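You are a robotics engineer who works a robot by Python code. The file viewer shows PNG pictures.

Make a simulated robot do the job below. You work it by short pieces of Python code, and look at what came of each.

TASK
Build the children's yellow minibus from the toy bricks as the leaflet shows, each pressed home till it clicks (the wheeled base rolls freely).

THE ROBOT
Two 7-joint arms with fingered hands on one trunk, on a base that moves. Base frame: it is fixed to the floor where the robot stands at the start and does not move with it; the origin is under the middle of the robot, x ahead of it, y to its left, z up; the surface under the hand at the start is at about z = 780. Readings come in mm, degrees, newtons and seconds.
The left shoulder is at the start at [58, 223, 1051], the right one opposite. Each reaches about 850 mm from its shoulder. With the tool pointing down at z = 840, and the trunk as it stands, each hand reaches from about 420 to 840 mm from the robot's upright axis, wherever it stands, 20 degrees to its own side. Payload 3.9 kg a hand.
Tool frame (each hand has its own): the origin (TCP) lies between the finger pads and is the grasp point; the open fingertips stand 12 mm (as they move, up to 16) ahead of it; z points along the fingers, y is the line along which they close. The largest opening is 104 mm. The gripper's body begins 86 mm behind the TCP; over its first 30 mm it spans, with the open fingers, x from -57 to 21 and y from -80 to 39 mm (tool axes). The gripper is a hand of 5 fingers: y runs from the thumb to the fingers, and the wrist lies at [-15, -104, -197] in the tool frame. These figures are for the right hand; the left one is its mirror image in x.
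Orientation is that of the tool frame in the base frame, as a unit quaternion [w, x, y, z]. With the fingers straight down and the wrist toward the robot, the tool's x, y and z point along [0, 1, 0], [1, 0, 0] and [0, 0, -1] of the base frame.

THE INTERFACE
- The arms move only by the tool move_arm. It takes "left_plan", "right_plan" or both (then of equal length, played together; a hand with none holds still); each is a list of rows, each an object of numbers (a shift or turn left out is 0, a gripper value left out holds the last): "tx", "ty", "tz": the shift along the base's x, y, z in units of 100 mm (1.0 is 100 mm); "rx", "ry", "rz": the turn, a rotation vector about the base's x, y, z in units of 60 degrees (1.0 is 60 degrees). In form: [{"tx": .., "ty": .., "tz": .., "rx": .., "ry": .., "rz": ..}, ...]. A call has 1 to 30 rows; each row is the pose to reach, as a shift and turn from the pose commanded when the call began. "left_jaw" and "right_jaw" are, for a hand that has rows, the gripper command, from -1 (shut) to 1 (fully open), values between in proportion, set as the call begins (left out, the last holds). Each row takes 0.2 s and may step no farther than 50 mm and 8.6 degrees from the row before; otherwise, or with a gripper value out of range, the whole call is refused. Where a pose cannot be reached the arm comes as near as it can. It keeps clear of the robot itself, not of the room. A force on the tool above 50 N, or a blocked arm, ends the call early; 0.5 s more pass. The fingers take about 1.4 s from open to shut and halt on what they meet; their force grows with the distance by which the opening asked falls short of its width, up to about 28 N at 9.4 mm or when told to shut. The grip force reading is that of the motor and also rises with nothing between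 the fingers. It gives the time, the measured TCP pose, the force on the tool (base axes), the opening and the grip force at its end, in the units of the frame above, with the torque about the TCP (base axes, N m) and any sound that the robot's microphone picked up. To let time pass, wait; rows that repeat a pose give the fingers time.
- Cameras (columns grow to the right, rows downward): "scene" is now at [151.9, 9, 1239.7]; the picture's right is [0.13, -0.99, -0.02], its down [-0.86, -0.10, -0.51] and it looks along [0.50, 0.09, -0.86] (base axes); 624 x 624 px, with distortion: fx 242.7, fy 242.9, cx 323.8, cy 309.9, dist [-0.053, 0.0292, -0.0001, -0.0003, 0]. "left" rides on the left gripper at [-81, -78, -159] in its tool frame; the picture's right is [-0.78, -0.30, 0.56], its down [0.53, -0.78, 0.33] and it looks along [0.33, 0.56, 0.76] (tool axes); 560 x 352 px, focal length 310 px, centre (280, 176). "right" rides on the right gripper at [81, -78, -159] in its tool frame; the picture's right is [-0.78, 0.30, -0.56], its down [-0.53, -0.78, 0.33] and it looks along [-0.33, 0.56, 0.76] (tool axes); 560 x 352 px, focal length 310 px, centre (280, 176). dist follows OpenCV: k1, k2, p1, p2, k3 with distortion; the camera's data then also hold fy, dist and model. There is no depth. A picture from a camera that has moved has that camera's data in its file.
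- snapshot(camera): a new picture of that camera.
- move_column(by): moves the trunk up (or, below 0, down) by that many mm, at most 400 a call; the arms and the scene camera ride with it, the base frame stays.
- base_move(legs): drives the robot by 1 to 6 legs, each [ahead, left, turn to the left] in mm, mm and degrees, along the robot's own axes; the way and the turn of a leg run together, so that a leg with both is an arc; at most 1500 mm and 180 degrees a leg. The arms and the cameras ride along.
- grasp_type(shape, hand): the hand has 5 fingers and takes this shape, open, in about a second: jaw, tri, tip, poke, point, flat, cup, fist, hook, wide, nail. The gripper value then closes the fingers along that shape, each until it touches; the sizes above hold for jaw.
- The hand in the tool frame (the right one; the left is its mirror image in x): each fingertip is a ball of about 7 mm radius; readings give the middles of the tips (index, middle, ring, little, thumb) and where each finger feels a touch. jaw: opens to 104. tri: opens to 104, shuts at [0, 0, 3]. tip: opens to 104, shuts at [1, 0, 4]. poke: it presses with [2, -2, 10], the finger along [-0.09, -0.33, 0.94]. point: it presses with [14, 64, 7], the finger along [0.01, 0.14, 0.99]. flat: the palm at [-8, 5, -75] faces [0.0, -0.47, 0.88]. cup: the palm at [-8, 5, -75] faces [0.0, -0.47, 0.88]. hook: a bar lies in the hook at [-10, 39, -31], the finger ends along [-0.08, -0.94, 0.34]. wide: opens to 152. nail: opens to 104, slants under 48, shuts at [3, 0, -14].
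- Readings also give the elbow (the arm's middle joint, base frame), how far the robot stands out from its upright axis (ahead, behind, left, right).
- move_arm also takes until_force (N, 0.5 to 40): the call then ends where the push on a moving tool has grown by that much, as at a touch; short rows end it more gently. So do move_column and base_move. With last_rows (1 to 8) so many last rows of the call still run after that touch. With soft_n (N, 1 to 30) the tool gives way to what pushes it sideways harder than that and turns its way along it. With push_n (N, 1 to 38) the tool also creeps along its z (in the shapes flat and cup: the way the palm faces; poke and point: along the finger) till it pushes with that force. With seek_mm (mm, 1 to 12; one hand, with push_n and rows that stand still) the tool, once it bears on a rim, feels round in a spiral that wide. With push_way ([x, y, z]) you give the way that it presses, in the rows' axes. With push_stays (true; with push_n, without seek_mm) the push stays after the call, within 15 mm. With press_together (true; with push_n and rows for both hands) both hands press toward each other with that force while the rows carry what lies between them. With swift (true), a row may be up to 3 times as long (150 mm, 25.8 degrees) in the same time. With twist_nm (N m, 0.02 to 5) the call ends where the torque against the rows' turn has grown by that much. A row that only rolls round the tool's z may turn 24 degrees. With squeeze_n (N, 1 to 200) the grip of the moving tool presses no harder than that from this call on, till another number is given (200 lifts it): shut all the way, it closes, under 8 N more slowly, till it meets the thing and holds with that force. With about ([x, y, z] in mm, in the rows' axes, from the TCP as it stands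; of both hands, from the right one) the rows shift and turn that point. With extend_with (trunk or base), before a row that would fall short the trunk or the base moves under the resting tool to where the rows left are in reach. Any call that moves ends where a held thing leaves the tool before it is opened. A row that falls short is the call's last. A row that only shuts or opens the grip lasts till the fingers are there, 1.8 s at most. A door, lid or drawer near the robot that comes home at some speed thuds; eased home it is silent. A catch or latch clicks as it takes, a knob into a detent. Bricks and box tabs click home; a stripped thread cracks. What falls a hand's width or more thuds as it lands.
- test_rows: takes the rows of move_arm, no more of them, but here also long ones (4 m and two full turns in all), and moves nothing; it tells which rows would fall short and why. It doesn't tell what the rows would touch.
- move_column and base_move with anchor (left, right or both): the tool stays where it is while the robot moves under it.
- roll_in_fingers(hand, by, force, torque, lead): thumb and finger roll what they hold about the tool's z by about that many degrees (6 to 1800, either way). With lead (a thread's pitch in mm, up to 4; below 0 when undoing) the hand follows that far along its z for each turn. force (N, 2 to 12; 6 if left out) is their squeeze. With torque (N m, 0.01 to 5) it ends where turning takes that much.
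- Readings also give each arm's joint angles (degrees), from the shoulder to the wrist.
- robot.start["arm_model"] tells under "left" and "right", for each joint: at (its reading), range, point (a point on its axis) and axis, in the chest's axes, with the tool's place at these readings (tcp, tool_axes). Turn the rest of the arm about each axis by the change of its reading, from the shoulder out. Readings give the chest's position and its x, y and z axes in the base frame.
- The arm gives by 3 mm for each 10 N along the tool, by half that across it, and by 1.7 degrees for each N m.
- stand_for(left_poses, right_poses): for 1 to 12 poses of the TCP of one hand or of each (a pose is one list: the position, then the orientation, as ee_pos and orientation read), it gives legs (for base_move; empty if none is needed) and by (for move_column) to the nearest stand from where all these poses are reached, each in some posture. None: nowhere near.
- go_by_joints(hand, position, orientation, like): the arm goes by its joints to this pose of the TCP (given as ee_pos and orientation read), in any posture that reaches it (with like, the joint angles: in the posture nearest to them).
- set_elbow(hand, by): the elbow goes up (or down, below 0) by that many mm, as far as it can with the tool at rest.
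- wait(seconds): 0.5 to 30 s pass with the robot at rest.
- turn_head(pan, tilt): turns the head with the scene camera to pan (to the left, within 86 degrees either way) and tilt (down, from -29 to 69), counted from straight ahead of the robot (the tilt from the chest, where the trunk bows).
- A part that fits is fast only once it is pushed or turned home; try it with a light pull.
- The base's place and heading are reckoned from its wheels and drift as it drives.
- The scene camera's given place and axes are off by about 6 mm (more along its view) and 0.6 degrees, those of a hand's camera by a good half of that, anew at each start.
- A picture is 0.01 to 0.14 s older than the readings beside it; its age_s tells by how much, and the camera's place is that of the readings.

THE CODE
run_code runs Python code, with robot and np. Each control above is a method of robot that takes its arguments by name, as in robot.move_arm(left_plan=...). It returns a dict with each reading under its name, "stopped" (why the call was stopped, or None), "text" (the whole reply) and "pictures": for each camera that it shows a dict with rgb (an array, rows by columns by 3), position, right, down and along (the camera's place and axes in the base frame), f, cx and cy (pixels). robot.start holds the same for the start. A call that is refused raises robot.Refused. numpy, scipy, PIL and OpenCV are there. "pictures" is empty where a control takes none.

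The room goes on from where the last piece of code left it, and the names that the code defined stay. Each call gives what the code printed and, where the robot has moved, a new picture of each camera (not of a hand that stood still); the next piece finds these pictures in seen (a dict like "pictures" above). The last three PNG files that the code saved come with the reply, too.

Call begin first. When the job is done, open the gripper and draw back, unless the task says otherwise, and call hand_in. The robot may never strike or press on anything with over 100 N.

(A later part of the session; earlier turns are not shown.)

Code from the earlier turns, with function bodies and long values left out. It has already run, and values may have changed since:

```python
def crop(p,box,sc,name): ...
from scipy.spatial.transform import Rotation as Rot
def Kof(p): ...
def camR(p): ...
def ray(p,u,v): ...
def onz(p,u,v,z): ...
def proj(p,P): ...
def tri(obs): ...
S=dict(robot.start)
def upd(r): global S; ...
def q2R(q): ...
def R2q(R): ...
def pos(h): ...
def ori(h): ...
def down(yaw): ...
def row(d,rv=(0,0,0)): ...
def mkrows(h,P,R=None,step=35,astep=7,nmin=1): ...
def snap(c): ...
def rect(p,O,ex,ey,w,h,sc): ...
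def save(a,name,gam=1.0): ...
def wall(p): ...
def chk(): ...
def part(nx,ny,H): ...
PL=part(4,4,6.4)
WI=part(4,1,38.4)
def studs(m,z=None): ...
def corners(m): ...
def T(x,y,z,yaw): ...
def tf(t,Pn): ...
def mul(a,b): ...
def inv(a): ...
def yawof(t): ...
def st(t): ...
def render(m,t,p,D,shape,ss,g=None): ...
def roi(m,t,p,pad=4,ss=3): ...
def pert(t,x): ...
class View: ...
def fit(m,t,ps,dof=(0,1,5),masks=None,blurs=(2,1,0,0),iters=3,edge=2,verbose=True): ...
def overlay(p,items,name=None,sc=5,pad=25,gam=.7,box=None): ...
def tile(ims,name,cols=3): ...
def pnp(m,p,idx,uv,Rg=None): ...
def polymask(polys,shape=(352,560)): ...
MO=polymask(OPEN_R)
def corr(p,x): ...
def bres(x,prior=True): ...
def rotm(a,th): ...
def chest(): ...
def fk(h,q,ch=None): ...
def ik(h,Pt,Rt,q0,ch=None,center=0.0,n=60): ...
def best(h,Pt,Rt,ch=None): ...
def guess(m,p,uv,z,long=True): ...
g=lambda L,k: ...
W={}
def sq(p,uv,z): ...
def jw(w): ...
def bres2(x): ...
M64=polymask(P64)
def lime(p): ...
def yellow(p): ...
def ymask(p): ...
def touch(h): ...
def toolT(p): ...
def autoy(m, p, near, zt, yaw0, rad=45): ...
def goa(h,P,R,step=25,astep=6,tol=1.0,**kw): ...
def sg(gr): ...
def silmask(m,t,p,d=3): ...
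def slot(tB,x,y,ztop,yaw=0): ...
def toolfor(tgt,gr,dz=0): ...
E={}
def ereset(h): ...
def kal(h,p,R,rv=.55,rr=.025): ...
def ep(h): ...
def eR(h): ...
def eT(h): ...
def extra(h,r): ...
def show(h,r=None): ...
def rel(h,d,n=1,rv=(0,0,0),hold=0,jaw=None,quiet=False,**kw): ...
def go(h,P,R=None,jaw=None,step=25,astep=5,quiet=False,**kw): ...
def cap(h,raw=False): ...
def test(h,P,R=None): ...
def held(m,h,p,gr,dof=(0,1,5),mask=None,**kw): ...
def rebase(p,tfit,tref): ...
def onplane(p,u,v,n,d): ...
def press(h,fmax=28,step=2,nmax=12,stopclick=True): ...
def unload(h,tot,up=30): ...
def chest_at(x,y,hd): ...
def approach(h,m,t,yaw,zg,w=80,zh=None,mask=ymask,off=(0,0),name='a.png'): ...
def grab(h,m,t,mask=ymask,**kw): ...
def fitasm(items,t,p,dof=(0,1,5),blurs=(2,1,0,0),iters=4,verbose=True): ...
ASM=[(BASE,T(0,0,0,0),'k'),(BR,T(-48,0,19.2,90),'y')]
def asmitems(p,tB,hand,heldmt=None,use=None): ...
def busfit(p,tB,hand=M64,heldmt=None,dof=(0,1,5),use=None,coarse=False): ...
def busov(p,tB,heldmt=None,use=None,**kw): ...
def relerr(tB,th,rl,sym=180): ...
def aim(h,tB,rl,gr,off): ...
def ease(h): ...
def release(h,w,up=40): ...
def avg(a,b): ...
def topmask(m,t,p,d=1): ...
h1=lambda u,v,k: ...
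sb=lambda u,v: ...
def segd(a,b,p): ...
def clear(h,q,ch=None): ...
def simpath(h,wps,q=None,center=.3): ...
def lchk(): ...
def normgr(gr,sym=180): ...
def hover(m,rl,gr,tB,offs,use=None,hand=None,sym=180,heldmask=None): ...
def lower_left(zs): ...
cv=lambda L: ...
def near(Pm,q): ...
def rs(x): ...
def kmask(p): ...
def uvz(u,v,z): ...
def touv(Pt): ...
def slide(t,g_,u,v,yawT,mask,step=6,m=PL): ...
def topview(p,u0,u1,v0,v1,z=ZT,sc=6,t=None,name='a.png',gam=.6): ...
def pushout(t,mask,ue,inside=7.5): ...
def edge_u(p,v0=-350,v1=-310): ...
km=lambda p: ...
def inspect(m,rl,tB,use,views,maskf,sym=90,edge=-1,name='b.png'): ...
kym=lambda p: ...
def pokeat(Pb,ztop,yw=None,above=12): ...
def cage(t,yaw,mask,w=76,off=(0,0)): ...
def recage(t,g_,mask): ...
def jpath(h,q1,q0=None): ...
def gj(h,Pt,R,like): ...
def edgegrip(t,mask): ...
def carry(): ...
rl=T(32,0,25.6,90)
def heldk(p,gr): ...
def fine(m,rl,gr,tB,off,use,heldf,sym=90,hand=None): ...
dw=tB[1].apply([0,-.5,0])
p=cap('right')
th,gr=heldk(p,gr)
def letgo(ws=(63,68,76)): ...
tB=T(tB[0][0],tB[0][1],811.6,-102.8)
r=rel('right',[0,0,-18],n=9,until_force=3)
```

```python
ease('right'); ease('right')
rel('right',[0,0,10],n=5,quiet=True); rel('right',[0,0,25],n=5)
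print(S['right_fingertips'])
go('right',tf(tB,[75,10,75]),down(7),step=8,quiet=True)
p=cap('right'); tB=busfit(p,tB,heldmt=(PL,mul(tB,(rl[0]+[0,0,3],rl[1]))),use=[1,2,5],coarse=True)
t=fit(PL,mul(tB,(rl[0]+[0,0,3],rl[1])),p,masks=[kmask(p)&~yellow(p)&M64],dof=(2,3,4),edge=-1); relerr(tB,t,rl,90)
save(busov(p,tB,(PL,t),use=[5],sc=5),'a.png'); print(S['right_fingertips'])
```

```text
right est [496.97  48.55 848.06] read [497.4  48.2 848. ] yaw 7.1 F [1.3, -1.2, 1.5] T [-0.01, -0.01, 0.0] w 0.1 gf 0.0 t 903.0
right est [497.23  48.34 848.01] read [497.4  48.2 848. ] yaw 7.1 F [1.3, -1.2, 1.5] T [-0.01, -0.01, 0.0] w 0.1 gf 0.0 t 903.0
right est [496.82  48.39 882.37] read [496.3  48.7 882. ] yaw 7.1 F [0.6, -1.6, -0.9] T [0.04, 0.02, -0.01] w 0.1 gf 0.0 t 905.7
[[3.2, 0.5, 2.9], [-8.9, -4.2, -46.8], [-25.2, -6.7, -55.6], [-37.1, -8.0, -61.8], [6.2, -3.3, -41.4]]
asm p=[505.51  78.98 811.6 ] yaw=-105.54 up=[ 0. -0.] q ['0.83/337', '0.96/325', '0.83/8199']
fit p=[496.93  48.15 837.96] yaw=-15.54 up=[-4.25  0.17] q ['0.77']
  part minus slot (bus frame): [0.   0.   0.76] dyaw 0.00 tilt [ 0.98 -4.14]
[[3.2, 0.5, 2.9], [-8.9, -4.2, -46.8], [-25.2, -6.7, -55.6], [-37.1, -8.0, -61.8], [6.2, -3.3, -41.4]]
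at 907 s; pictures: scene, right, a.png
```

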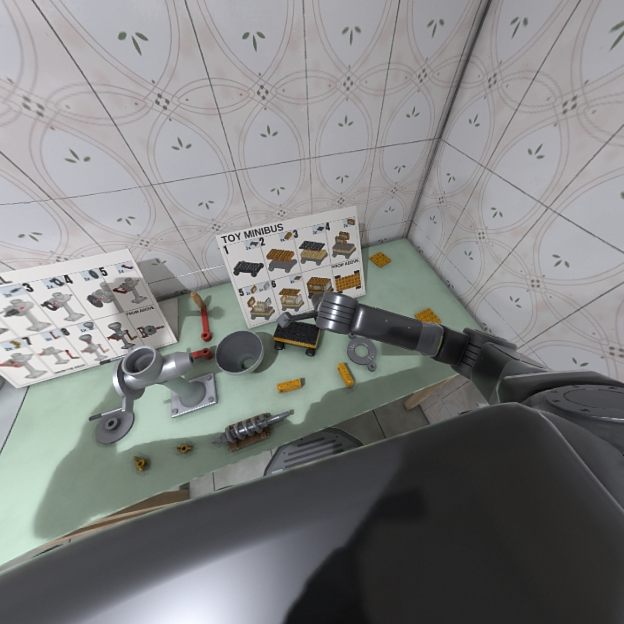

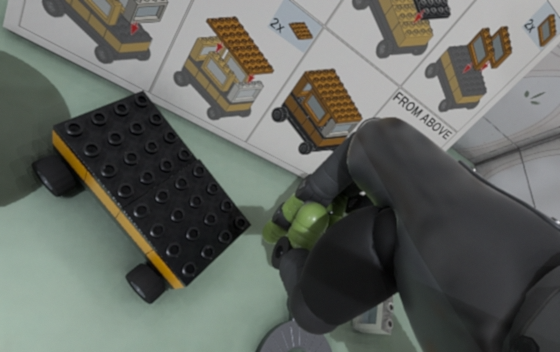

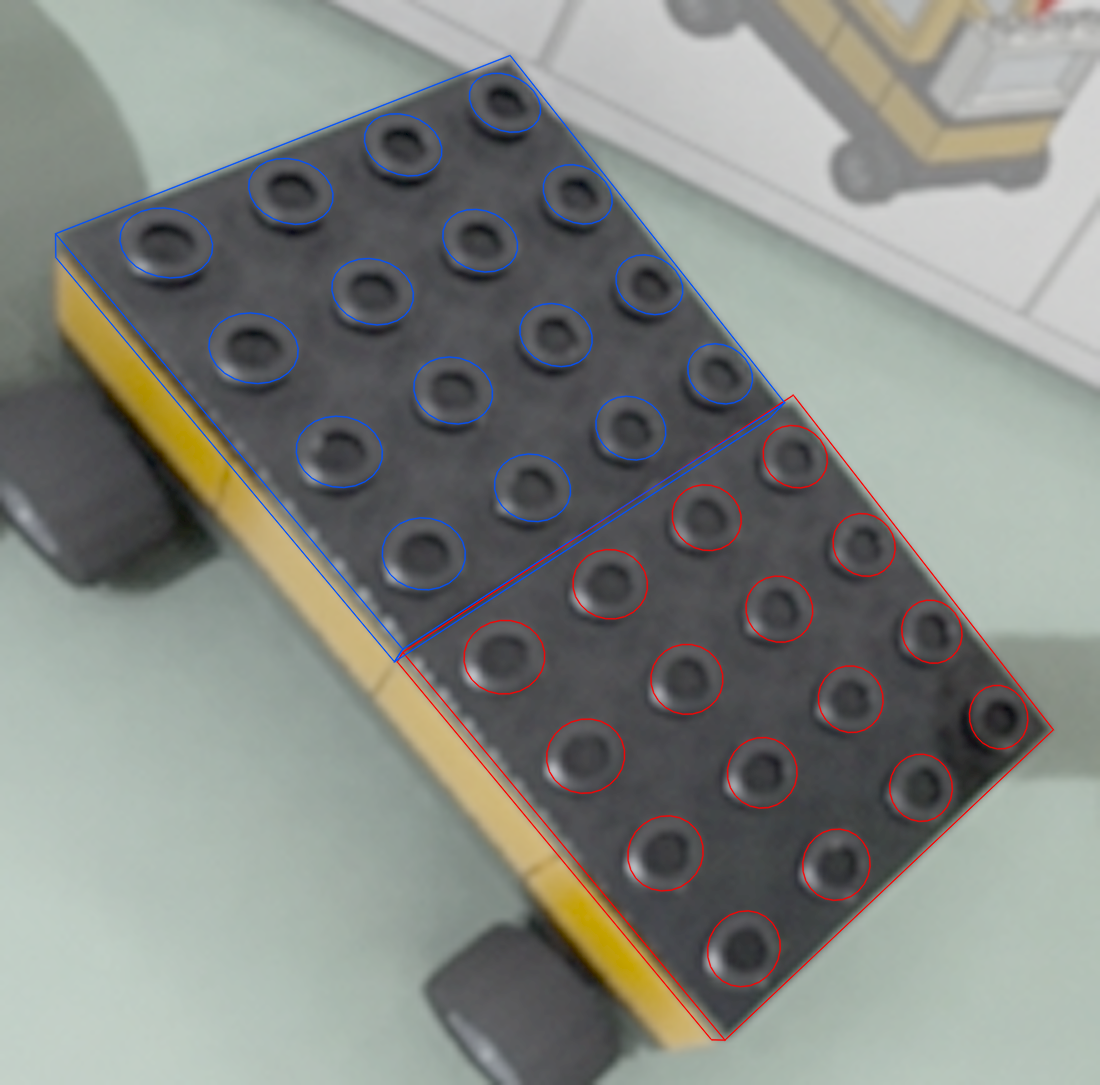

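```python
TIP=np.array([2.3,0.3,3.0])
def pokeat(Pb,ztop,yw=None,above=12):
    R=eR('right') if yw is None else down(yw)
    Pt=tf(tB,[Pb[0],Pb[1],ztop+7+above])-R.apply(TIP)
    r=go('right',np.r_[Pt[:2],max(Pt[2],ep('right')[2])],R,step=8,astep=4,until_force=4,quiet=True)
    if r['stopped']: return r
    return go('right',Pt,R,step=5,until_force=3)
def poke(Pb,ztop,yw=None,fmax=45,nmax=17):
    r=pokeat(Pb,ztop,yw)
    if r['stopped']: return None
    r=rel('right',[0,0,-18],n=12,until_force=3)
    print('tip in bus frame',tf(inv(tB),ep('right')+eR('right').apply(S['right_fingertips'][0])))
    if r['stopped']: return press('right',fmax=fmax,step=2,nmax=nmax)
poke((32,16),28.5,yw=5)
```

```text
right est [512.19  41.87 861.88] read [512.   42.9 861.2] yaw 5.0 F [-0.4, 1.1, -0.5] T [-0.01, -0.02, 0.02] w 0.1 gf 0.0 t 910.8
right est [512.05  41.93 851.3 ] read [511.6  42.1 851.3] yaw 5.0 F [-0.8, 0.3, 1.8] T [0.01, 0.02, -0.01] w 0.1 gf 0.0 t 913.4
      ["stopped in row 10 (right hand): the force on the tool changed by as much as was asked; the commanded pose now lies on the row's line, as far along as the tool got", 'right_touch: [[4.5, 3.9, 10.7], -, -, -, -]']
tip in bus frame [32.25 15.06 36.6 ]
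2.0 [511.7  42.7 851.2] [-0.6, 0.3, 5.1] [0.04, 0.01, 0.02] [2.0, -0.5, 3.1] ['right_touch: [[4.5, 3.3, 11.1], -, -, -, -]']
4.0 [511.8  42.4 850.8] [0.2, 0.2, 7.2] [0.07, -0.02, 0.0] [2.1, 0.2, 3.0] ['right_touch: [[4.7, 3.4, 9.1], -, -, -, -]']
6.0 [514.2  42.7 847.5] [2.4, -0.7, 5.8] [0.07, 0.02, -0.01] [5.0, -6.9, 0.1] ['right_touch: [[5.6, -6.5, 7.0], -, -, -, -]']
8.0 [511.9  43.2 847.5] [-0.1, 0.3, 9.9] [0.05, 0.06, -0.03] [5.0, -6.9, 0.1] ['right_touch: [[4.8, -6.4, 6.0], -, -, -, -]']
10.0 [511.5  44.8 847.7] [-1.9, 0.5, 14.9] [0.05, 0.09, 0.05] [3.2, -5.8, 0.3] ['right_touch: [[5.9, -3.8, 7.4], -, -, -, -]']
12.0 [512.2  45.3 848.2] [-3.9, 1.3, 17.8] [0.1, 0.06, 0.01] [3.3, -2.0, 1.0] ['right_touch: [[6.7, -1.3, 7.3], -, -, -, -]']
14.0 [513.8  44.5 847.6] [1.2, -0.3, 17.4] [0.1, 0.05, -0.04] [3.5, -3.8, 1.1] ['right_touch: [[5.0, -2.9, 7.1], -, -, -, -]']
16.0 [514.1  45.  847.3] [0.0, 0.6, 19.7] [0.09, 0.06, -0.01] [3.3, -4.8, 1.3] ['right_touch: [[5.3, -3.8, 7.6], -, -, -, -]']
18.0 [513.4  45.6 845.5] [-3.1, 0.4, 25.8] [0.17, 0.1, -0.01] [3.3, -3.1, 1.0] ['right_touch: [[4.2, -1.2, 7.3], -, -, -, -]']
20.0 [512.5  45.1 846.5] [-3.4, 1.0, 25.9] [0.15, 0.05, 0.02] [3.3, -3.1, 1.6] ['right_touch: [[5.6, -0.6, 8.4], -, -, -, -]']
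22.0 [514.1  46.4 844.9] [-3.2, 1.1, 29.1] [0.18, 0.09, 0.05] [3.0, -4.5, 1.7] ['right_touch: [[5.9, -0.6, 7.4], -, -, -, -]']
24.0 [514.8  47.2 845.2] [-2.3, 0.4, 31.9] [0.23, 0.06, 0.01] [2.8, -3.4, 0.5] ['right_touch: [[6.3, -1.9, 6.6], -, -, -, -]']
26.0 [517.   46.7 843.3] [-0.2, -0.1, 33.3] [0.23, 0.11, 0.0] [1.8, -3.8, -0.7] ['right_touch: [[5.9, -3.2, 5.2], -, -, -, -]']
28.0 [517.8  46.5 842.9] [2.5, -1.3, 35.1] [0.19, 0.18, -0.01] [4.3, -5.2, -0.9] ['right_touch: [[7.2, -5.1, 4.6], -, -, -, -]']
30.0 [520.   45.7 842.4] [8.3, -2.2, 36.5] [0.22, 0.32, -0.05] [4.0, -10.0, -1.8] ['right_touch: [[7.0, -7.3, 5.0], -, -, -, -]']
32.0 [521.7  44.3 842.1] [11.4, -3.0, 37.7] [0.23, 0.39, -0.05] [4.4, -11.5, -3.0] ['right_touch: [[6.8, -11.1, 3.6], -, -, -, -]']
34.0 [522.   43.7 840.8] [12.3, -3.6, 39.5] [0.25, 0.43, -0.03] [4.6, -11.8, -2.8] ['right_touch: [[8.1, -11.6, 3.2], -, -, -, -]']
at 929 s; pictures: scene, right
```

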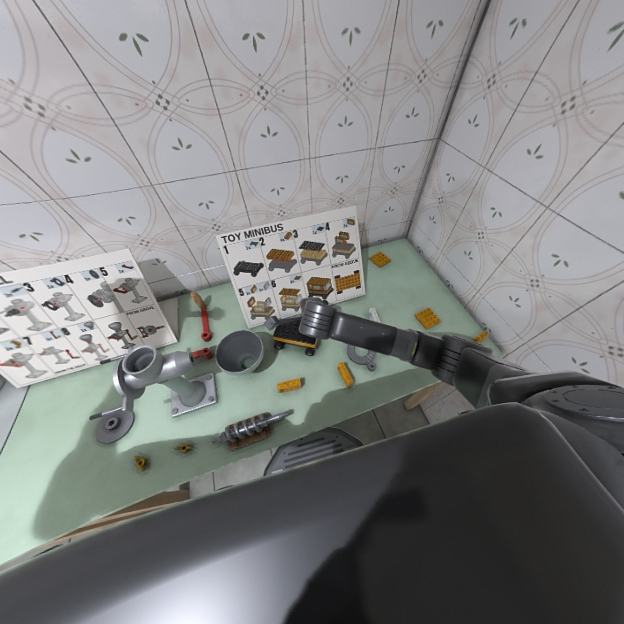

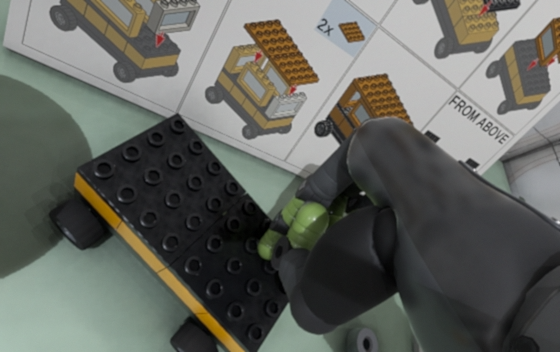

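```python
ease('right'); ease('right')
rel('right',[0,0,10],n=5,quiet=True); rel('right',[0,0,25],n=5)
upd(robot.grasp_type(shape='tri',hand='right')); rel('right',[0,0,0],hold=3,jaw=jw(83),quiet=True)
go('right',tf(tB,[62,-10,75]),down(yawof(tB)+90),step=10,astep=4,quiet=True)
p=cap('right'); tB=busfit(p,tB,hand=M64&MO,heldmt=(PL,mul(tB,rl)),use=[1,2,5],coarse=True); print(st(tB))
tB,t=inspect(PL,rl,tB,[1,2,5],[([62,-10,75],0),([57,10,70],50)],kym)
```

```text
right est [512.02  42.18 845.04] read [512.   42.4 844.9] yaw 5.0 F [0.6, 0.4, 0.4] T [0.01, 0.04, -0.04] w 0.1 gf 0.1 t 935.3
right est [512.01  42.31 844.92] read [512.   42.4 844.9] yaw 4.9 F [0.6, 0.4, 0.4] T [0.01, 0.04, -0.04] w 0.1 gf 0.1 t 935.3
right est [512.25  42.21 880.01] read [512.7  42.  880.1] yaw 4.9 F [-0.5, 0.0, 0.4] T [-0.02, -0.04, -0.01] w 0.1 gf 0.0 t 938.0
asm p=[504.29  78.47 811.6 ] yaw=-105.49 up=[ 0. -0.] q ['0.88/376', '0.96/362', '0.81/9593']
p=[504.29  78.47 811.6 ] yaw=-105.49 up=[ 0. -0.]
asm p=[504.53  78.78 812.08] yaw=-105.68 up=[ 0. -0.] q ['0.88/374', '0.97/365', '0.80/9827']
asm p=[504.99  78.39 812.39] yaw=-105.41 up=[ 0. -0.] q ['0.77/235', '0.94/265', '0.87/5812']
 level fit [-0.09 -0.2   0.32] dyaw -0.15
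fit p=[31.92 -0.15 25.86] yaw=89.94 up=[ 0.41 -0.03] q ['0.87', '0.81']
 6dof [-0.08 -0.15  0.26]
at 946 s; pictures: scene, right, b.png
```

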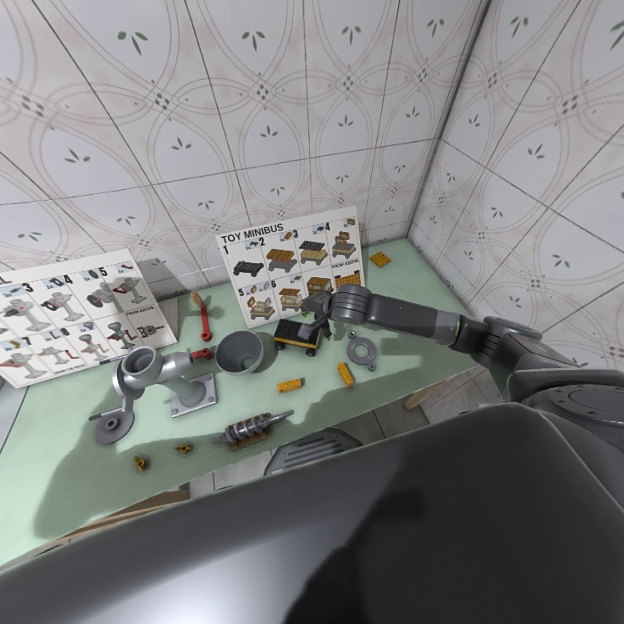

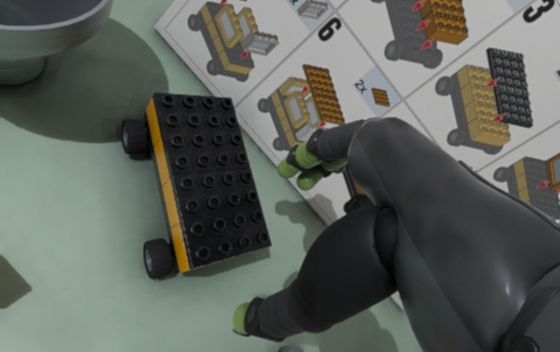

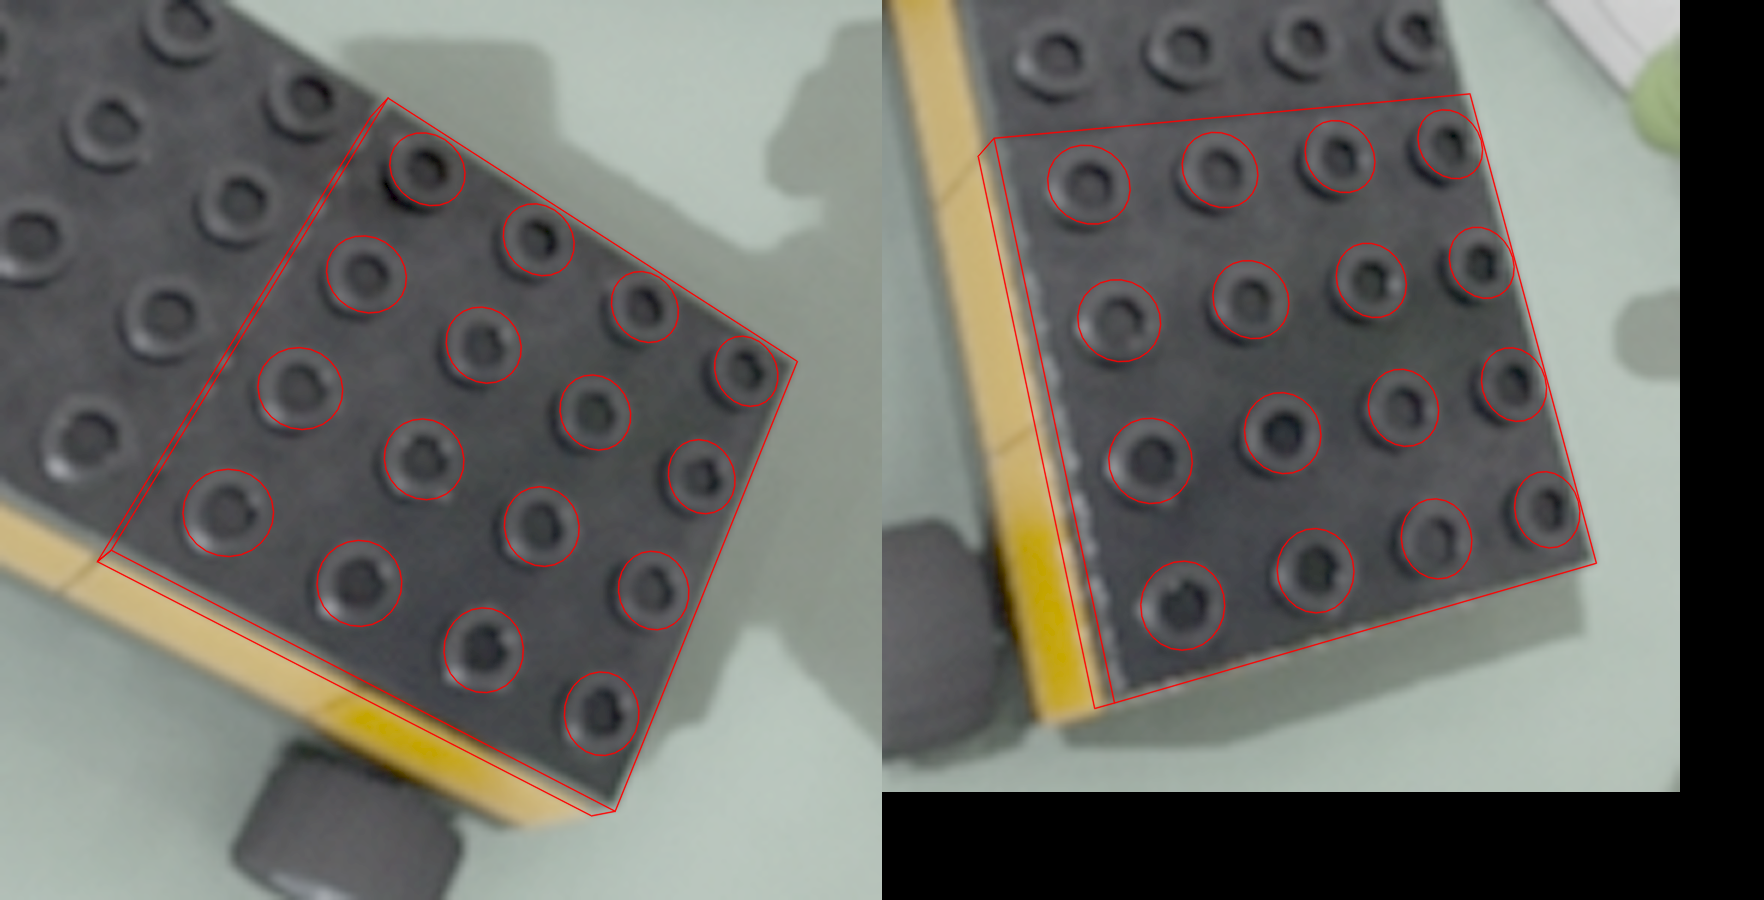

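```python
FD=np.array([-0.09,-0.33,0.94]); FD/=np.linalg.norm(FD)
def pokeR(yw,fr=1.0):
    ax=np.cross(FD,[0,0,1]); an=np.arcsin(np.linalg.norm(ax)); ax/=np.linalg.norm(ax)
    return down(yw)*Rot.from_rotvec(ax*an*fr)
print(pokeR(20).apply(FD))
def pokeat(Pb,ztop,yw,above=12,fr=1.0):
    R=pokeR(yw,fr)
    Pt=tf(tB,[Pb[0],Pb[1],ztop+7+above])-R.apply(TIP)
    r=go('right',np.r_[Pt[:2],max(Pt[2],ep('right')[2])],R,step=8,astep=4,until_force=4,quiet=True)
    if r['stopped']: return r
    return go('right',Pt,R,step=5,until_force=3)
def ease(h):
    for k in range(7):
        fz=S[h+'_force'][2]
        if fz<2.5: break
        d=max(1,fz*.5); n=int(np.ceil(d/1.5))
        r=upd(robot.move_arm(**{h+'_plan':[row([0,0,d*(i+1)/n]) for i in range(n)]})); E[h]['p'][2]+=d
        x=[l for l in extra(h,r) if 'touch' not in l]
        if x: print(x)
    E[h]['v']+=[.5,.5,3]; kal(h,pos(h),ori(h)); show(h)
go('right',tf(tB,[40,0,90]),down(20),step=8,astep=4,quiet=True)
upd(robot.grasp_type(shape='poke',hand='right')); upd(robot.wait(seconds=1)); print(S['right_fingertips'])
print(test('right',tf(tB,[32,0,35]),pokeR(20)))
pokeat((32,0),26,20); print(S['right_fingertips'],S['right_joint angles'])
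p=cap('right'); t1=busfit(p,tB,use=[1,2,5]); print('tip in bus',tf(inv(t1),ep('right')+eR('right').apply(S['right_fingertips'][0])))
```

```text
[-0. -0. -1.]
[[5.2, -14.1, -2.7], [-9.5, -3.9, -47.1], [-24.6, -7.3, -54.8], [-37.4, -8.7, -62.1], [15.2, 9.7, -39.3]]
every row is in reach
right est [496.    44.57 859.46] read [495.6  44.3 860.1] yaw 19.1 F [-0.3, 0.2, 0.1] T [-0.03, -0.04, -0.01] w 0.2 gf 0.1 t 953.9
[[3.8, -9.6, -0.8], [-9.5, -3.9, -47.1], [-24.6, -7.3, -54.8], [-37.4, -8.7, -62.1], [15.3, 7.5, -38.9]] [21.1, 35.0, -63.1, 115.8, -15.1, -61.6, 71.6]
asm p=[505.41  78.43 811.6 ] yaw=-105.72 up=[ 0. -0.] q ['0.55/657', '0.71/753', '0.84/6411']
tip in bus [37.49 -9.64 45.79]
at 954 s; pictures: scene, right
```

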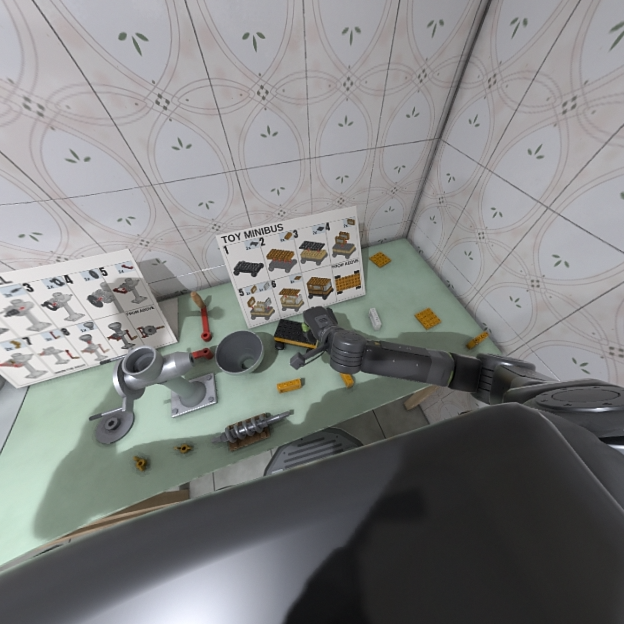

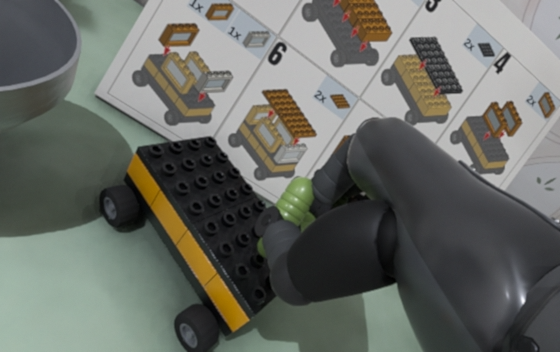

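```python
rel('right',[0,0,45],n=6,quiet=True)
for sh in ['tri','point','poke']:
    upd(robot.grasp_type(shape=sh,hand='right')); upd(robot.wait(seconds=1)); print(sh,S['right_fingertips'])
```

```text
tri [[8.8, 58.6, 2.8], [-8.6, 58.3, 3.7], [-24.6, -7.3, -54.8], [-36.9, -8.2, -62.4], [1.1, -59.0, 2.0]]
point [[14.1, 63.0, 0.0], [-9.9, -6.6, -57.3], [-24.3, -8.9, -61.8], [-37.1, -10.1, -66.6], [18.2, 30.8, -26.8]]
poke [[3.4, -10.1, -1.6], [-8.3, -4.0, -47.2], [-25.6, -8.0, -55.0], [-37.4, -7.9, -61.5], [15.2, 6.7, -38.3]]
at 963 s; pictures: scene, right
```

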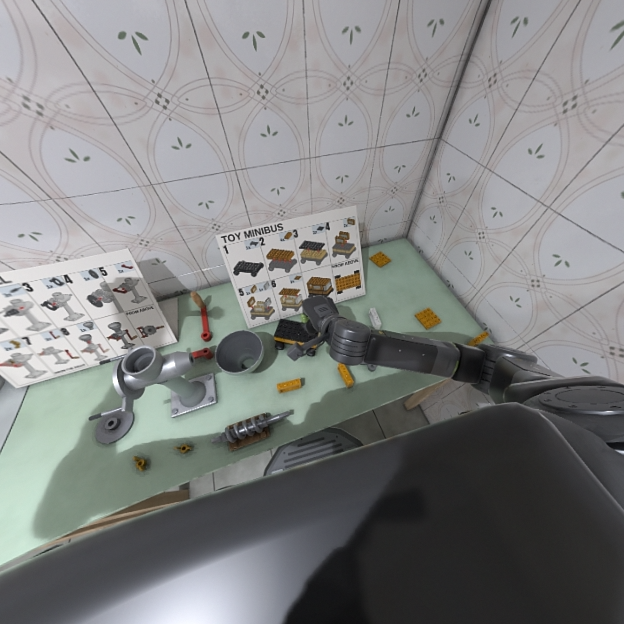

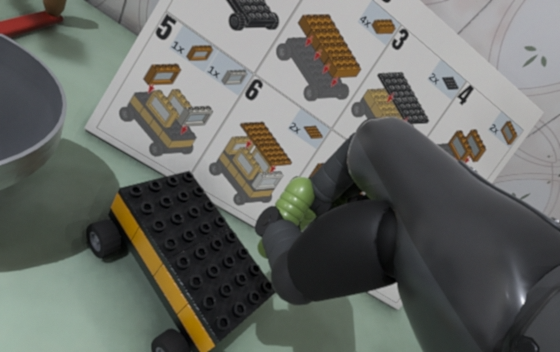

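```python
upd(robot.grasp_type(shape='tip',hand='right')); print(S['right_fingertips'])
rel('right',[0,0,0],hold=2,jaw=jw(10),squeeze_n=200,quiet=True); print(S['right_fingertips'])
upd(robot.grasp_type(shape='poke',hand='right')); print(S['right_fingertips']); upd(robot.wait(seconds=1)); print(S['right_fingertips'])
upd(robot.wait(seconds=2)); print(S['right_fingertips'])
```

```text
[[0.0, 49.0, 4.5], [-8.3, -4.0, -47.2], [-25.6, -8.0, -55.0], [-36.4, -8.3, -62.8], [0.8, -55.1, 3.2]]
[[1.6, 12.5, 4.7], [-9.2, -3.1, -47.4], [-25.6, -8.0, -55.0], [-36.4, -8.3, -62.8], [-0.4, -12.3, 2.6]]
[[2.1, 2.3, 4.2], [-8.4, -4.0, -41.1], [-24.9, -7.4, -50.9], [-37.4, -8.8, -56.2], [13.5, -0.1, -36.6]]
[[2.2, 0.7, 3.0], [-9.5, -3.6, -47.0], [-25.1, -7.0, -54.3], [-37.4, -7.4, -62.3], [5.5, -2.6, -41.0]]
[[2.2, 0.7, 3.0], [-9.5, -3.6, -47.0], [-25.1, -7.0, -54.3], [-37.4, -7.4, -62.3], [5.5, -2.6, -41.0]]
at 971 s; pictures: scene
```

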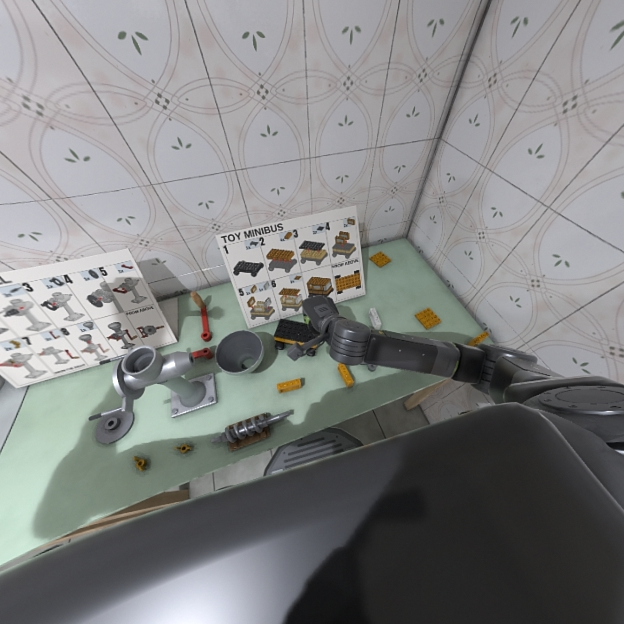

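```python
def mkpoke():
    for k in range(3):
        upd(robot.grasp_type(shape='tip',hand='right'))
        rel('right',[0,0,0],hold=2,jaw=jw(10),squeeze_n=200,quiet=True)
        upd(robot.grasp_type(shape='poke',hand='right')); upd(robot.wait(seconds=1.2)); f=np.array(S['right_fingertips']); print(f[0],f[4])
        if np.linalg.norm(f[0]-TIP)<2.5 and f[4][0]<9: return True
    return False
def poke(Pb,ztop,yw,fmax=45,nmax=17,fr=1.0,use=None):
    global tB
    r=pokeat(Pb,ztop,yw,fr=fr)
    if r['stopped']: return None
    if use is not None:
        p=cap('right'); tB=busfit(p,tB,use=use); pokeat(Pb,ztop,yw,above=10,fr=fr)
    r=rel('right',[0,0,-16],n=12,until_force=3)
    print('tip in bus frame',tf(inv(tB),ep('right')+eR('right').apply(S['right_fingertips'][0])))
    if r['stopped']: return press('right',fmax=fmax,step=2,nmax=nmax)
print(poke((32,0),26,20,use=[1,2,5]))
```

```text
right est [495.86  44.58 859.  ] read [494.9  44.2 858.7] yaw 19.1 F [-0.4, 0.2, 0.2] T [0.01, 0.01, -0.02] w 0.1 gf 0.0 t 974.2
asm p=[504.78  78.18 811.6 ] yaw=-105.67 up=[ 0. -0.] q ['0.49/701', '0.67/790', '0.84/6451']
right est [496.21  44.37 857.09] read [497.6  43.7 857. ] yaw 19.0 F [0.7, 0.5, 0.5] T [-0.01, -0.03, 0.03] w 0.1 gf 0.0 t 975.1
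right est [496.55  44.38 847.2 ] read [497.8  44.4 847.2] yaw 18.9 F [-0.4, -0.1, 2.2] T [0.03, 0.0, 0.0] w 0.1 gf 0.0 t 977.9
      ["stopped in row 11 (right hand): the force on the tool changed by as much as was asked; the commanded pose now lies on the row's line, as far along as the tool got", 'right_touch: [[2.5, 2.4, 8.3], -, -, -, -]']
tip in bus frame [32.24  1.36 32.95]
2.0 [497.9  44.4 847.1] [-0.5, 0.9, 4.7] [0.01, 0.0, 0.01] [1.7, 0.6, 3.2] ['right_touch: [[1.6, 2.3, 9.1], -, -, -, -]']
4.0 [497.7  44.7 847. ] [-0.4, -0.6, 8.1] [0.05, -0.03, 0.03] [1.7, 0.6, 3.2] ['right_touch: [[0.6, 2.4, 9.9], -, -, -, -]']
6.0 [497.3  44.8 846.1] [0.2, -0.1, 9.4] [0.05, -0.03, -0.02] [1.7, 0.6, 3.2] ['right_touch: [[1.3, 1.4, 9.9], -, -, -, -]']
8.0 [498.3  44.9 845.7] [-0.5, 0.9, 11.8] [0.06, 0.02, -0.01] [3.2, -1.7, 1.5] ['right_touch: [[1.7, -1.1, 7.7], -, -, -, -]']
10.0 [497.2  46.3 845.3] [-0.8, 0.4, 14.5] [0.03, -0.01, -0.02] [1.9, -0.8, 2.7] ['right_touch: [[0.7, 1.1, 8.8], -, -, -, -]']
12.0 [495.9  46.  846.1] [-3.2, 0.7, 19.1] [0.11, -0.07, 0.02] [2.0, -0.4, 3.4] ['right_touch: [[1.0, 3.3, 9.8], -, -, -, -]']
14.0 [495.8  46.4 846. ] [-3.2, 1.5, 21.6] [0.07, -0.1, 0.02] [2.6, 1.5, 3.2] ['right_touch: [[1.6, 2.9, 10.6], -, -, -, -]']
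16.0 [496.4  49.1 846. ] [-4.3, 1.0, 25.0] [0.09, -0.12, 0.03] [2.6, 1.5, 3.2] ['right_touch: [[0.2, 3.4, 9.7], -, -, -, -]']
18.0 [497.4  48.9 845.1] [-4.6, 1.4, 28.2] [0.04, -0.12, 0.01] [1.7, -0.1, 4.1] ['right_touch: [[-0.6, 3.1, 10.0], -, -, -, -]']
20.0 [496.8  48.9 846.9] [-5.4, 1.2, 30.9] [0.11, -0.16, -0.01] [2.5, 1.4, 3.2] ['right_touch: [[-0.6, 3.4, 10.2], -, -, -, -]']
22.0 [496.5  48.6 846.8] [-5.8, 1.5, 34.9] [0.11, -0.15, -0.02] [2.5, 1.4, 3.2] ['right_touch: [[-1.1, 3.0, 10.0], -, -, -, -]']
24.0 [497.3  49.3 847.2] [-4.4, 1.3, 39.0] [0.13, -0.21, 0.04] [2.5, 1.4, 3.2] ['heard: click', 'right_touch: [[-1.0, 2.9, 10.6], -, -, -, -]']
(True, 24)
at 987 s; pictures: scene, right
```

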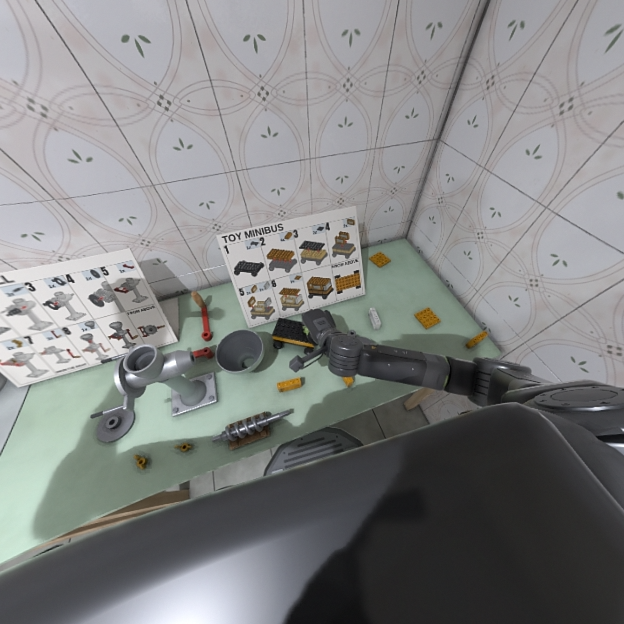

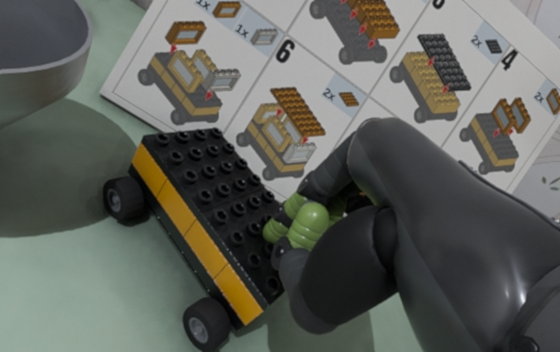

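```python
ease('right'); ease('right')
rel('right',[0,0,10],n=5,quiet=True); rel('right',[0,0,45],n=6,quiet=True)
ASM.append((PL,rl,'k')); W.pop('bp1',None)
upd(robot.grasp_type(shape='tip',hand='right')); rel('right',[0,0,0],hold=2,jaw=jw(84),quiet=True); print(S['right_fingertips'])
go('right',[470,-30,930],pokeR(20),step=12)
p=cap('right'); crop(p,(100,0,560,300),3.5,'a.png')
```

```text
right est [496.1   43.97 847.02] read [495.7  43.6 846.9] yaw 18.9 F [-1.8, -0.5, 2.0] T [0.05, 0.04, 0.04] w 0.1 gf 0.0 t 991.9
right est [495.86  43.75 846.92] read [495.7  43.6 846.9] yaw 18.9 F [-1.8, -0.5, 2.0] T [0.05, 0.04, 0.04] w 0.1 gf 0.0 t 991.9
[[0.8, 49.5, 3.9], [-9.5, -3.6, -47.0], [-24.9, -7.0, -55.8], [-35.8, -7.8, -62.0], [-0.6, -50.0, 2.6]]
right est [470.78 -29.93 929.96] read [472.1 -29.8 929.9] yaw 19.0 F [-0.3, -0.4, -0.5] T [-0.01, 0.02, -0.01] w 82.9 gf 0.0 t 999.9
at 1000 s; pictures: scene, right, a.png
```

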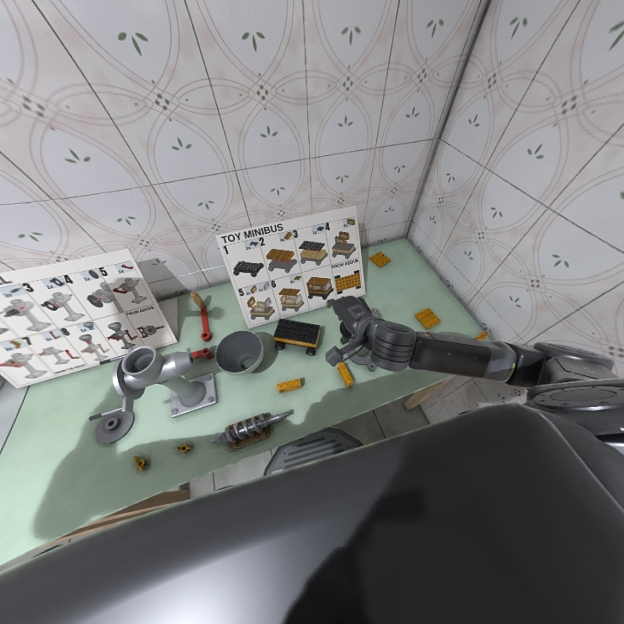

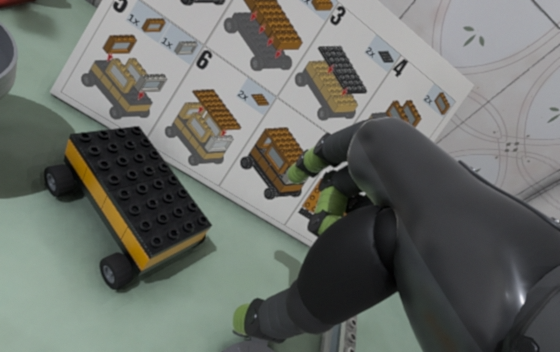

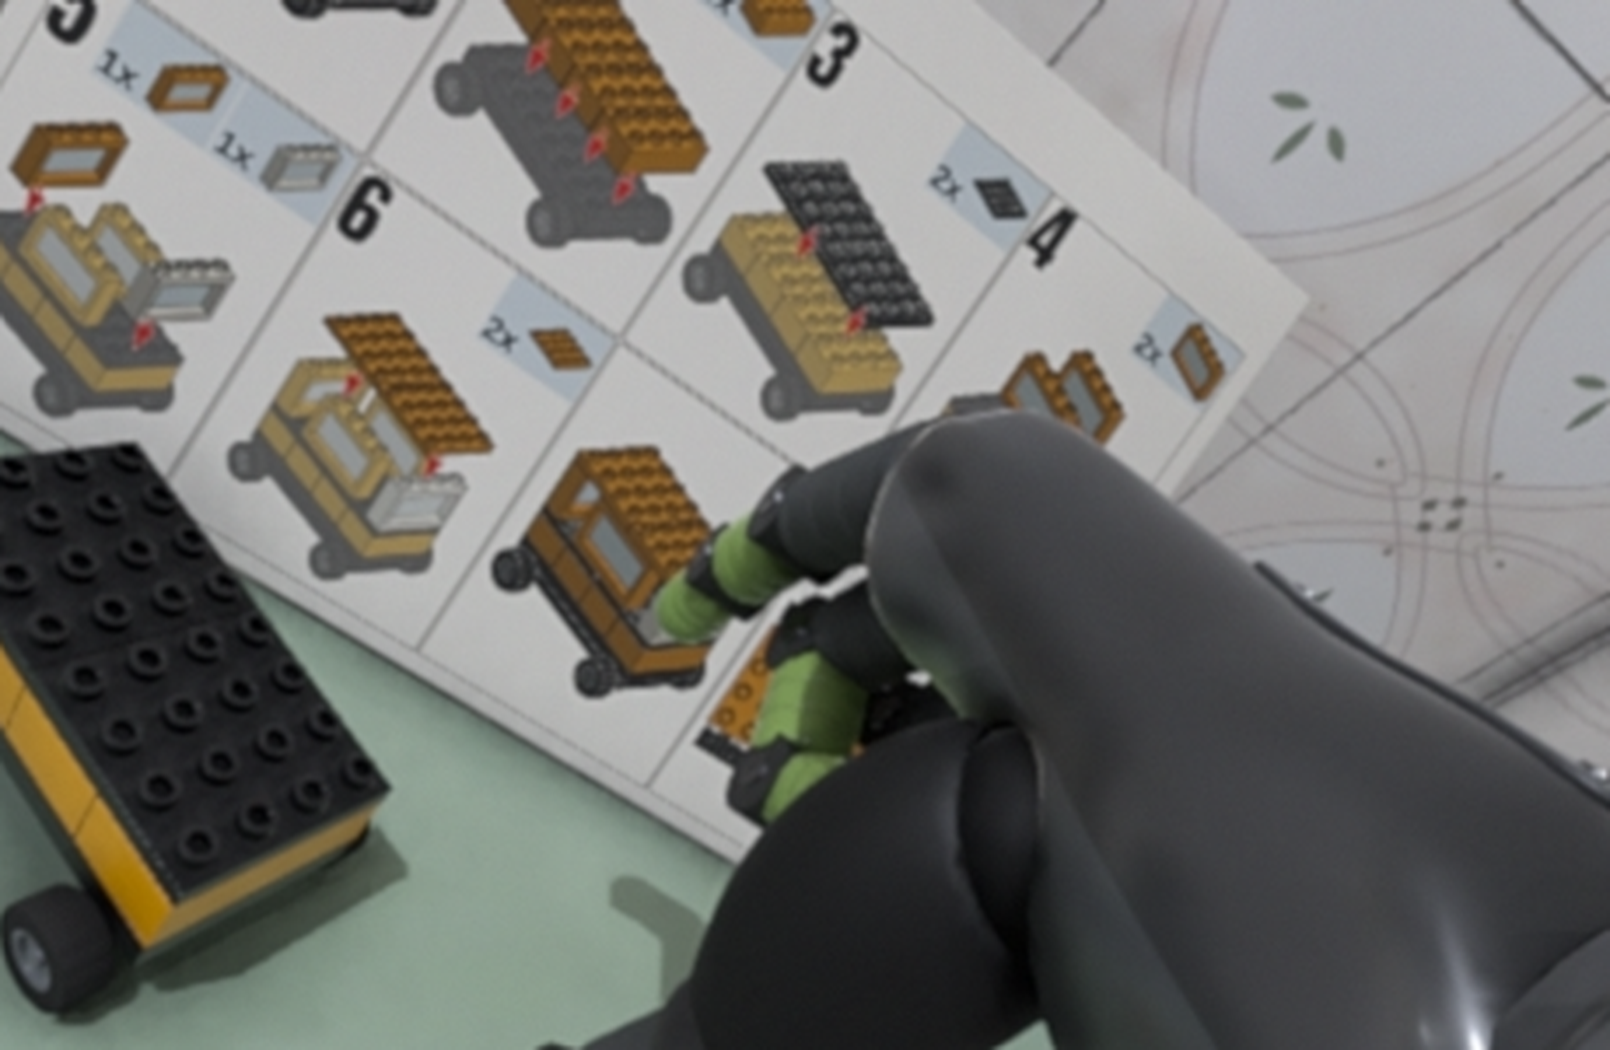

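```python
t=T(377,-55,817.8,23.3)
def wmask(t): return lambda p: ymask(p)&topmask(WI,t,p,3)
go('right',[395,-75,880],down(23),step=12)
p1=cap('right'); t=fit(WI,t,p1,masks=[ymask(p1)&silmask(WI,t,p1,12)],blurs=(4,3,2,1),edge=2)
t=fit(WI,t,p1,masks=[wmask(t)(p1)],blurs=(1,0,0)); im1=overlay(p1,[(WI,t)],sc=5,gam=.6)
go('right',np.r_[t[0][:2],845],down(yawof(t)),step=8)
p2=cap('right'); t=fit(WI,t,p2,masks=[wmask(t)(p2)],blurs=(2,1,0,0)); im2=overlay(p2,[(WI,t)],sc=5,gam=.6)
tile([im1,im2],'a.png'); print(S['right_joint angles'])
```

```text
right est [395.24 -74.14 880.1 ] read [395.5 -73.2 880.2] yaw 22.9 F [-0.6, 0.5, 1.0] T [0.03, 0.02, 0.01] w 82.9 gf 0.1 t 1002.0
fit p=[376.3  -57.52 817.8 ] yaw=22.44 up=[0. 0.] q ['0.67']
fit p=[376.48 -57.16 817.8 ] yaw=22.54 up=[0. 0.] q ['0.72']
right est [376.28 -56.87 845.36] read [375.8 -56.2 846.2] yaw 22.6 F [-0.6, -0.1, -0.2] T [0.0, 0.01, -0.02] w 82.9 gf 0.0 t 1003.6
fit p=[376.41 -55.25 817.8 ] yaw=22.60 up=[0. 0.] q ['0.82']
[14.6, 50.6, -65.4, 134.8, -0.8, -74.6, 66.5]
at 1004 s; pictures: scene, right, a.png
```

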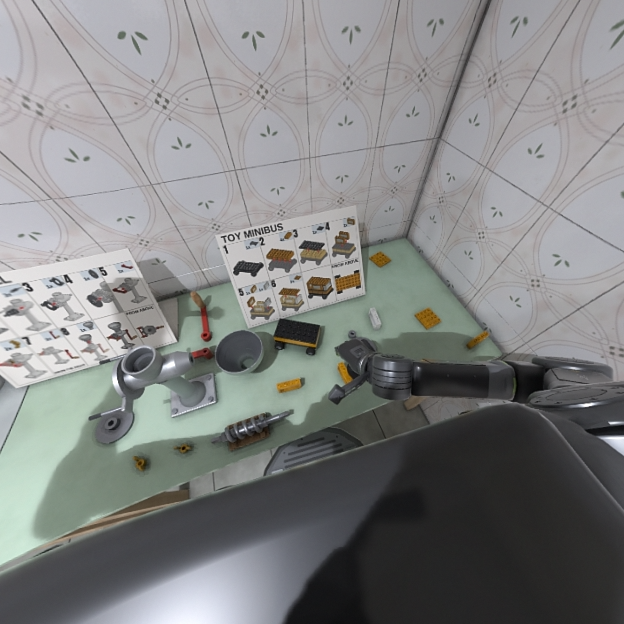

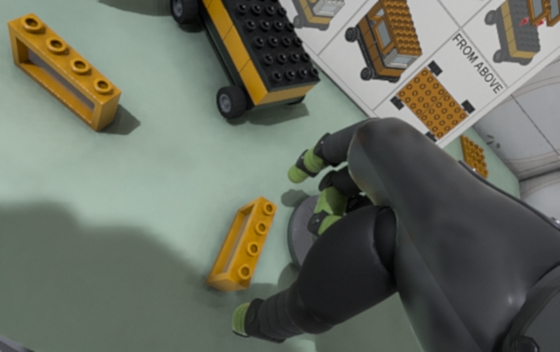

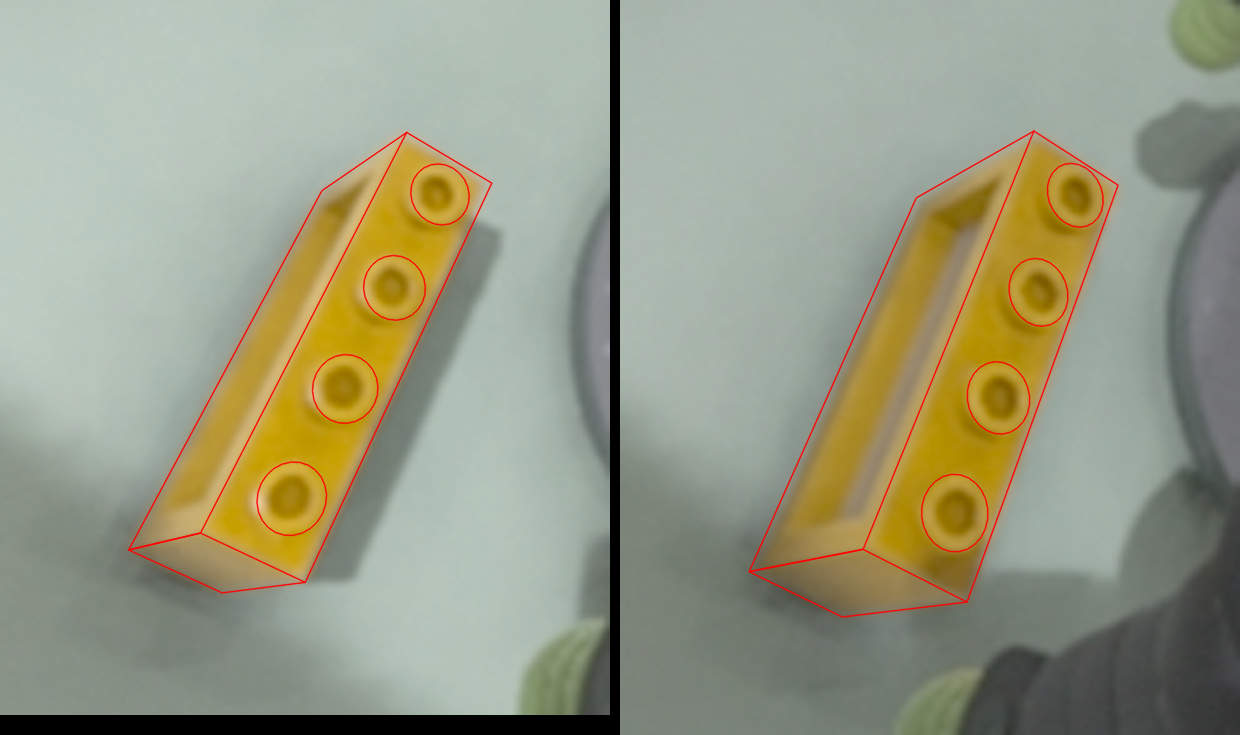

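```python
def wgrab(t,yaw,mk,zg=808,sq=200):
    "t: window pose (long axis = its x), tool yaw closes along the long axis"
    dy=yaw-yawof(t); ims=[]
    def A(t,z):
        R=down(yawof(t)+dy); return np.r_[t[0][:2],z]-R.apply([.3,0,0]),R
    r=go('right',*A(t,835),step=5,until_force=3,quiet=True)
    if r['stopped']: return t,None
    p=cap('right'); t=fit(WI,t,p,masks=[mk(p,t)],blurs=(1,0,0))
    go('right',*A(t,835),step=3,quiet=True)
    r=go('right',*A(t,zg),step=3,until_force=2)
    if r['stopped']: return t,None
    p=cap('right'); t=fit(WI,t,p,masks=[mk(p,t)],blurs=(1,0,0)); print(sg(mul(inv(toolT(p)),t)))
    go('right',*A(t,zg),step=2,quiet=True)
    rel('right',[0,0,0],hold=2,jaw=jw(70),quiet=True); print(S['right_fingertips'])
    p=cap('right'); t=fit(WI,t,p,masks=[mk(p,t)],blurs=(1,0,0)); print(sg(mul(inv(toolT(p)),t))); ims.append(overlay(p,[(WI,t)],sc=5,gam=.6))
    rel('right',[0,0,0],hold=3,jaw=-1,squeeze_n=6); print(S['right_fingertips'])
    p=cap('right'); t=fit(WI,t,p,masks=[mk(p,t)],blurs=(1,0,0)); gr=normgr(mul(inv(toolT(p)),t)); print(sg(gr)); ims.append(overlay(p,[(WI,t)],sc=5,gam=.6))
    tile(ims,'a.png'); return t,gr
ywm=lambda p,t: ymask(p)&topmask(WI,t,p,3)
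t,gr=wgrab(t,yawof(t),ywm)
```

```text
fit p=[377.7  -55.55 817.8 ] yaw=22.60 up=[0. 0.] q ['0.77']
right est [377.85 -55.93 807.68] read [378.  -56.3 806.5] yaw 22.7 F [-0.1, 0.0, -0.3] T [0.01, 0.0, -0.03] w 82.9 gf 0.0 t 1007.9
fit p=[377.98 -55.86 817.8 ] yaw=22.77 up=[0. 0.] q ['0.76']
in tool: p=[ -0.06   0.21 -10.27] xaxis=[0. 1. 0.] up=[-0.01  0.06]
[[0.3, 42.7, 4.3], [-9.5, -3.6, -47.0], [-25.1, -7.2, -55.1], [-35.8, -7.8, -62.0], [0.0, -43.7, 3.8]]
fit p=[377.92 -55.82 817.8 ] yaw=22.91 up=[0. 0.] q ['0.73']
in tool: p=[ 0.16  0.23 -9.94] xaxis=[ 0.  1. -0.] up=[ 0.07 -0.09]
right est [377.75 -56.06 807.87] read [377.4 -57.1 807.6] yaw 22.8 F [-0.1, -0.6, 0.8] T [0.02, -0.03, 0.02] w 59.6 gf 6.0 t 1011.1
      ['right_touch: [[0.7, 29.9, 3.4], -, -, -, [-0.1, -32.2, 2.6]]']
[[0.5, 34.9, 4.5], [-9.1, -2.4, -56.8], [-24.4, -5.8, -64.3], [-36.9, -6.1, -70.3], [-0.1, -39.5, 3.0]]
fit p=[376.06 -56.81 817.8 ] yaw=23.13 up=[0. 0.] q ['0.68']
in tool: p=[-0.03 -1.87 -9.93] xaxis=[ 0.01  1.   -0.  ] up=[ 0.07 -0.09]
at 1011 s; pictures: scene, right, a.png
```

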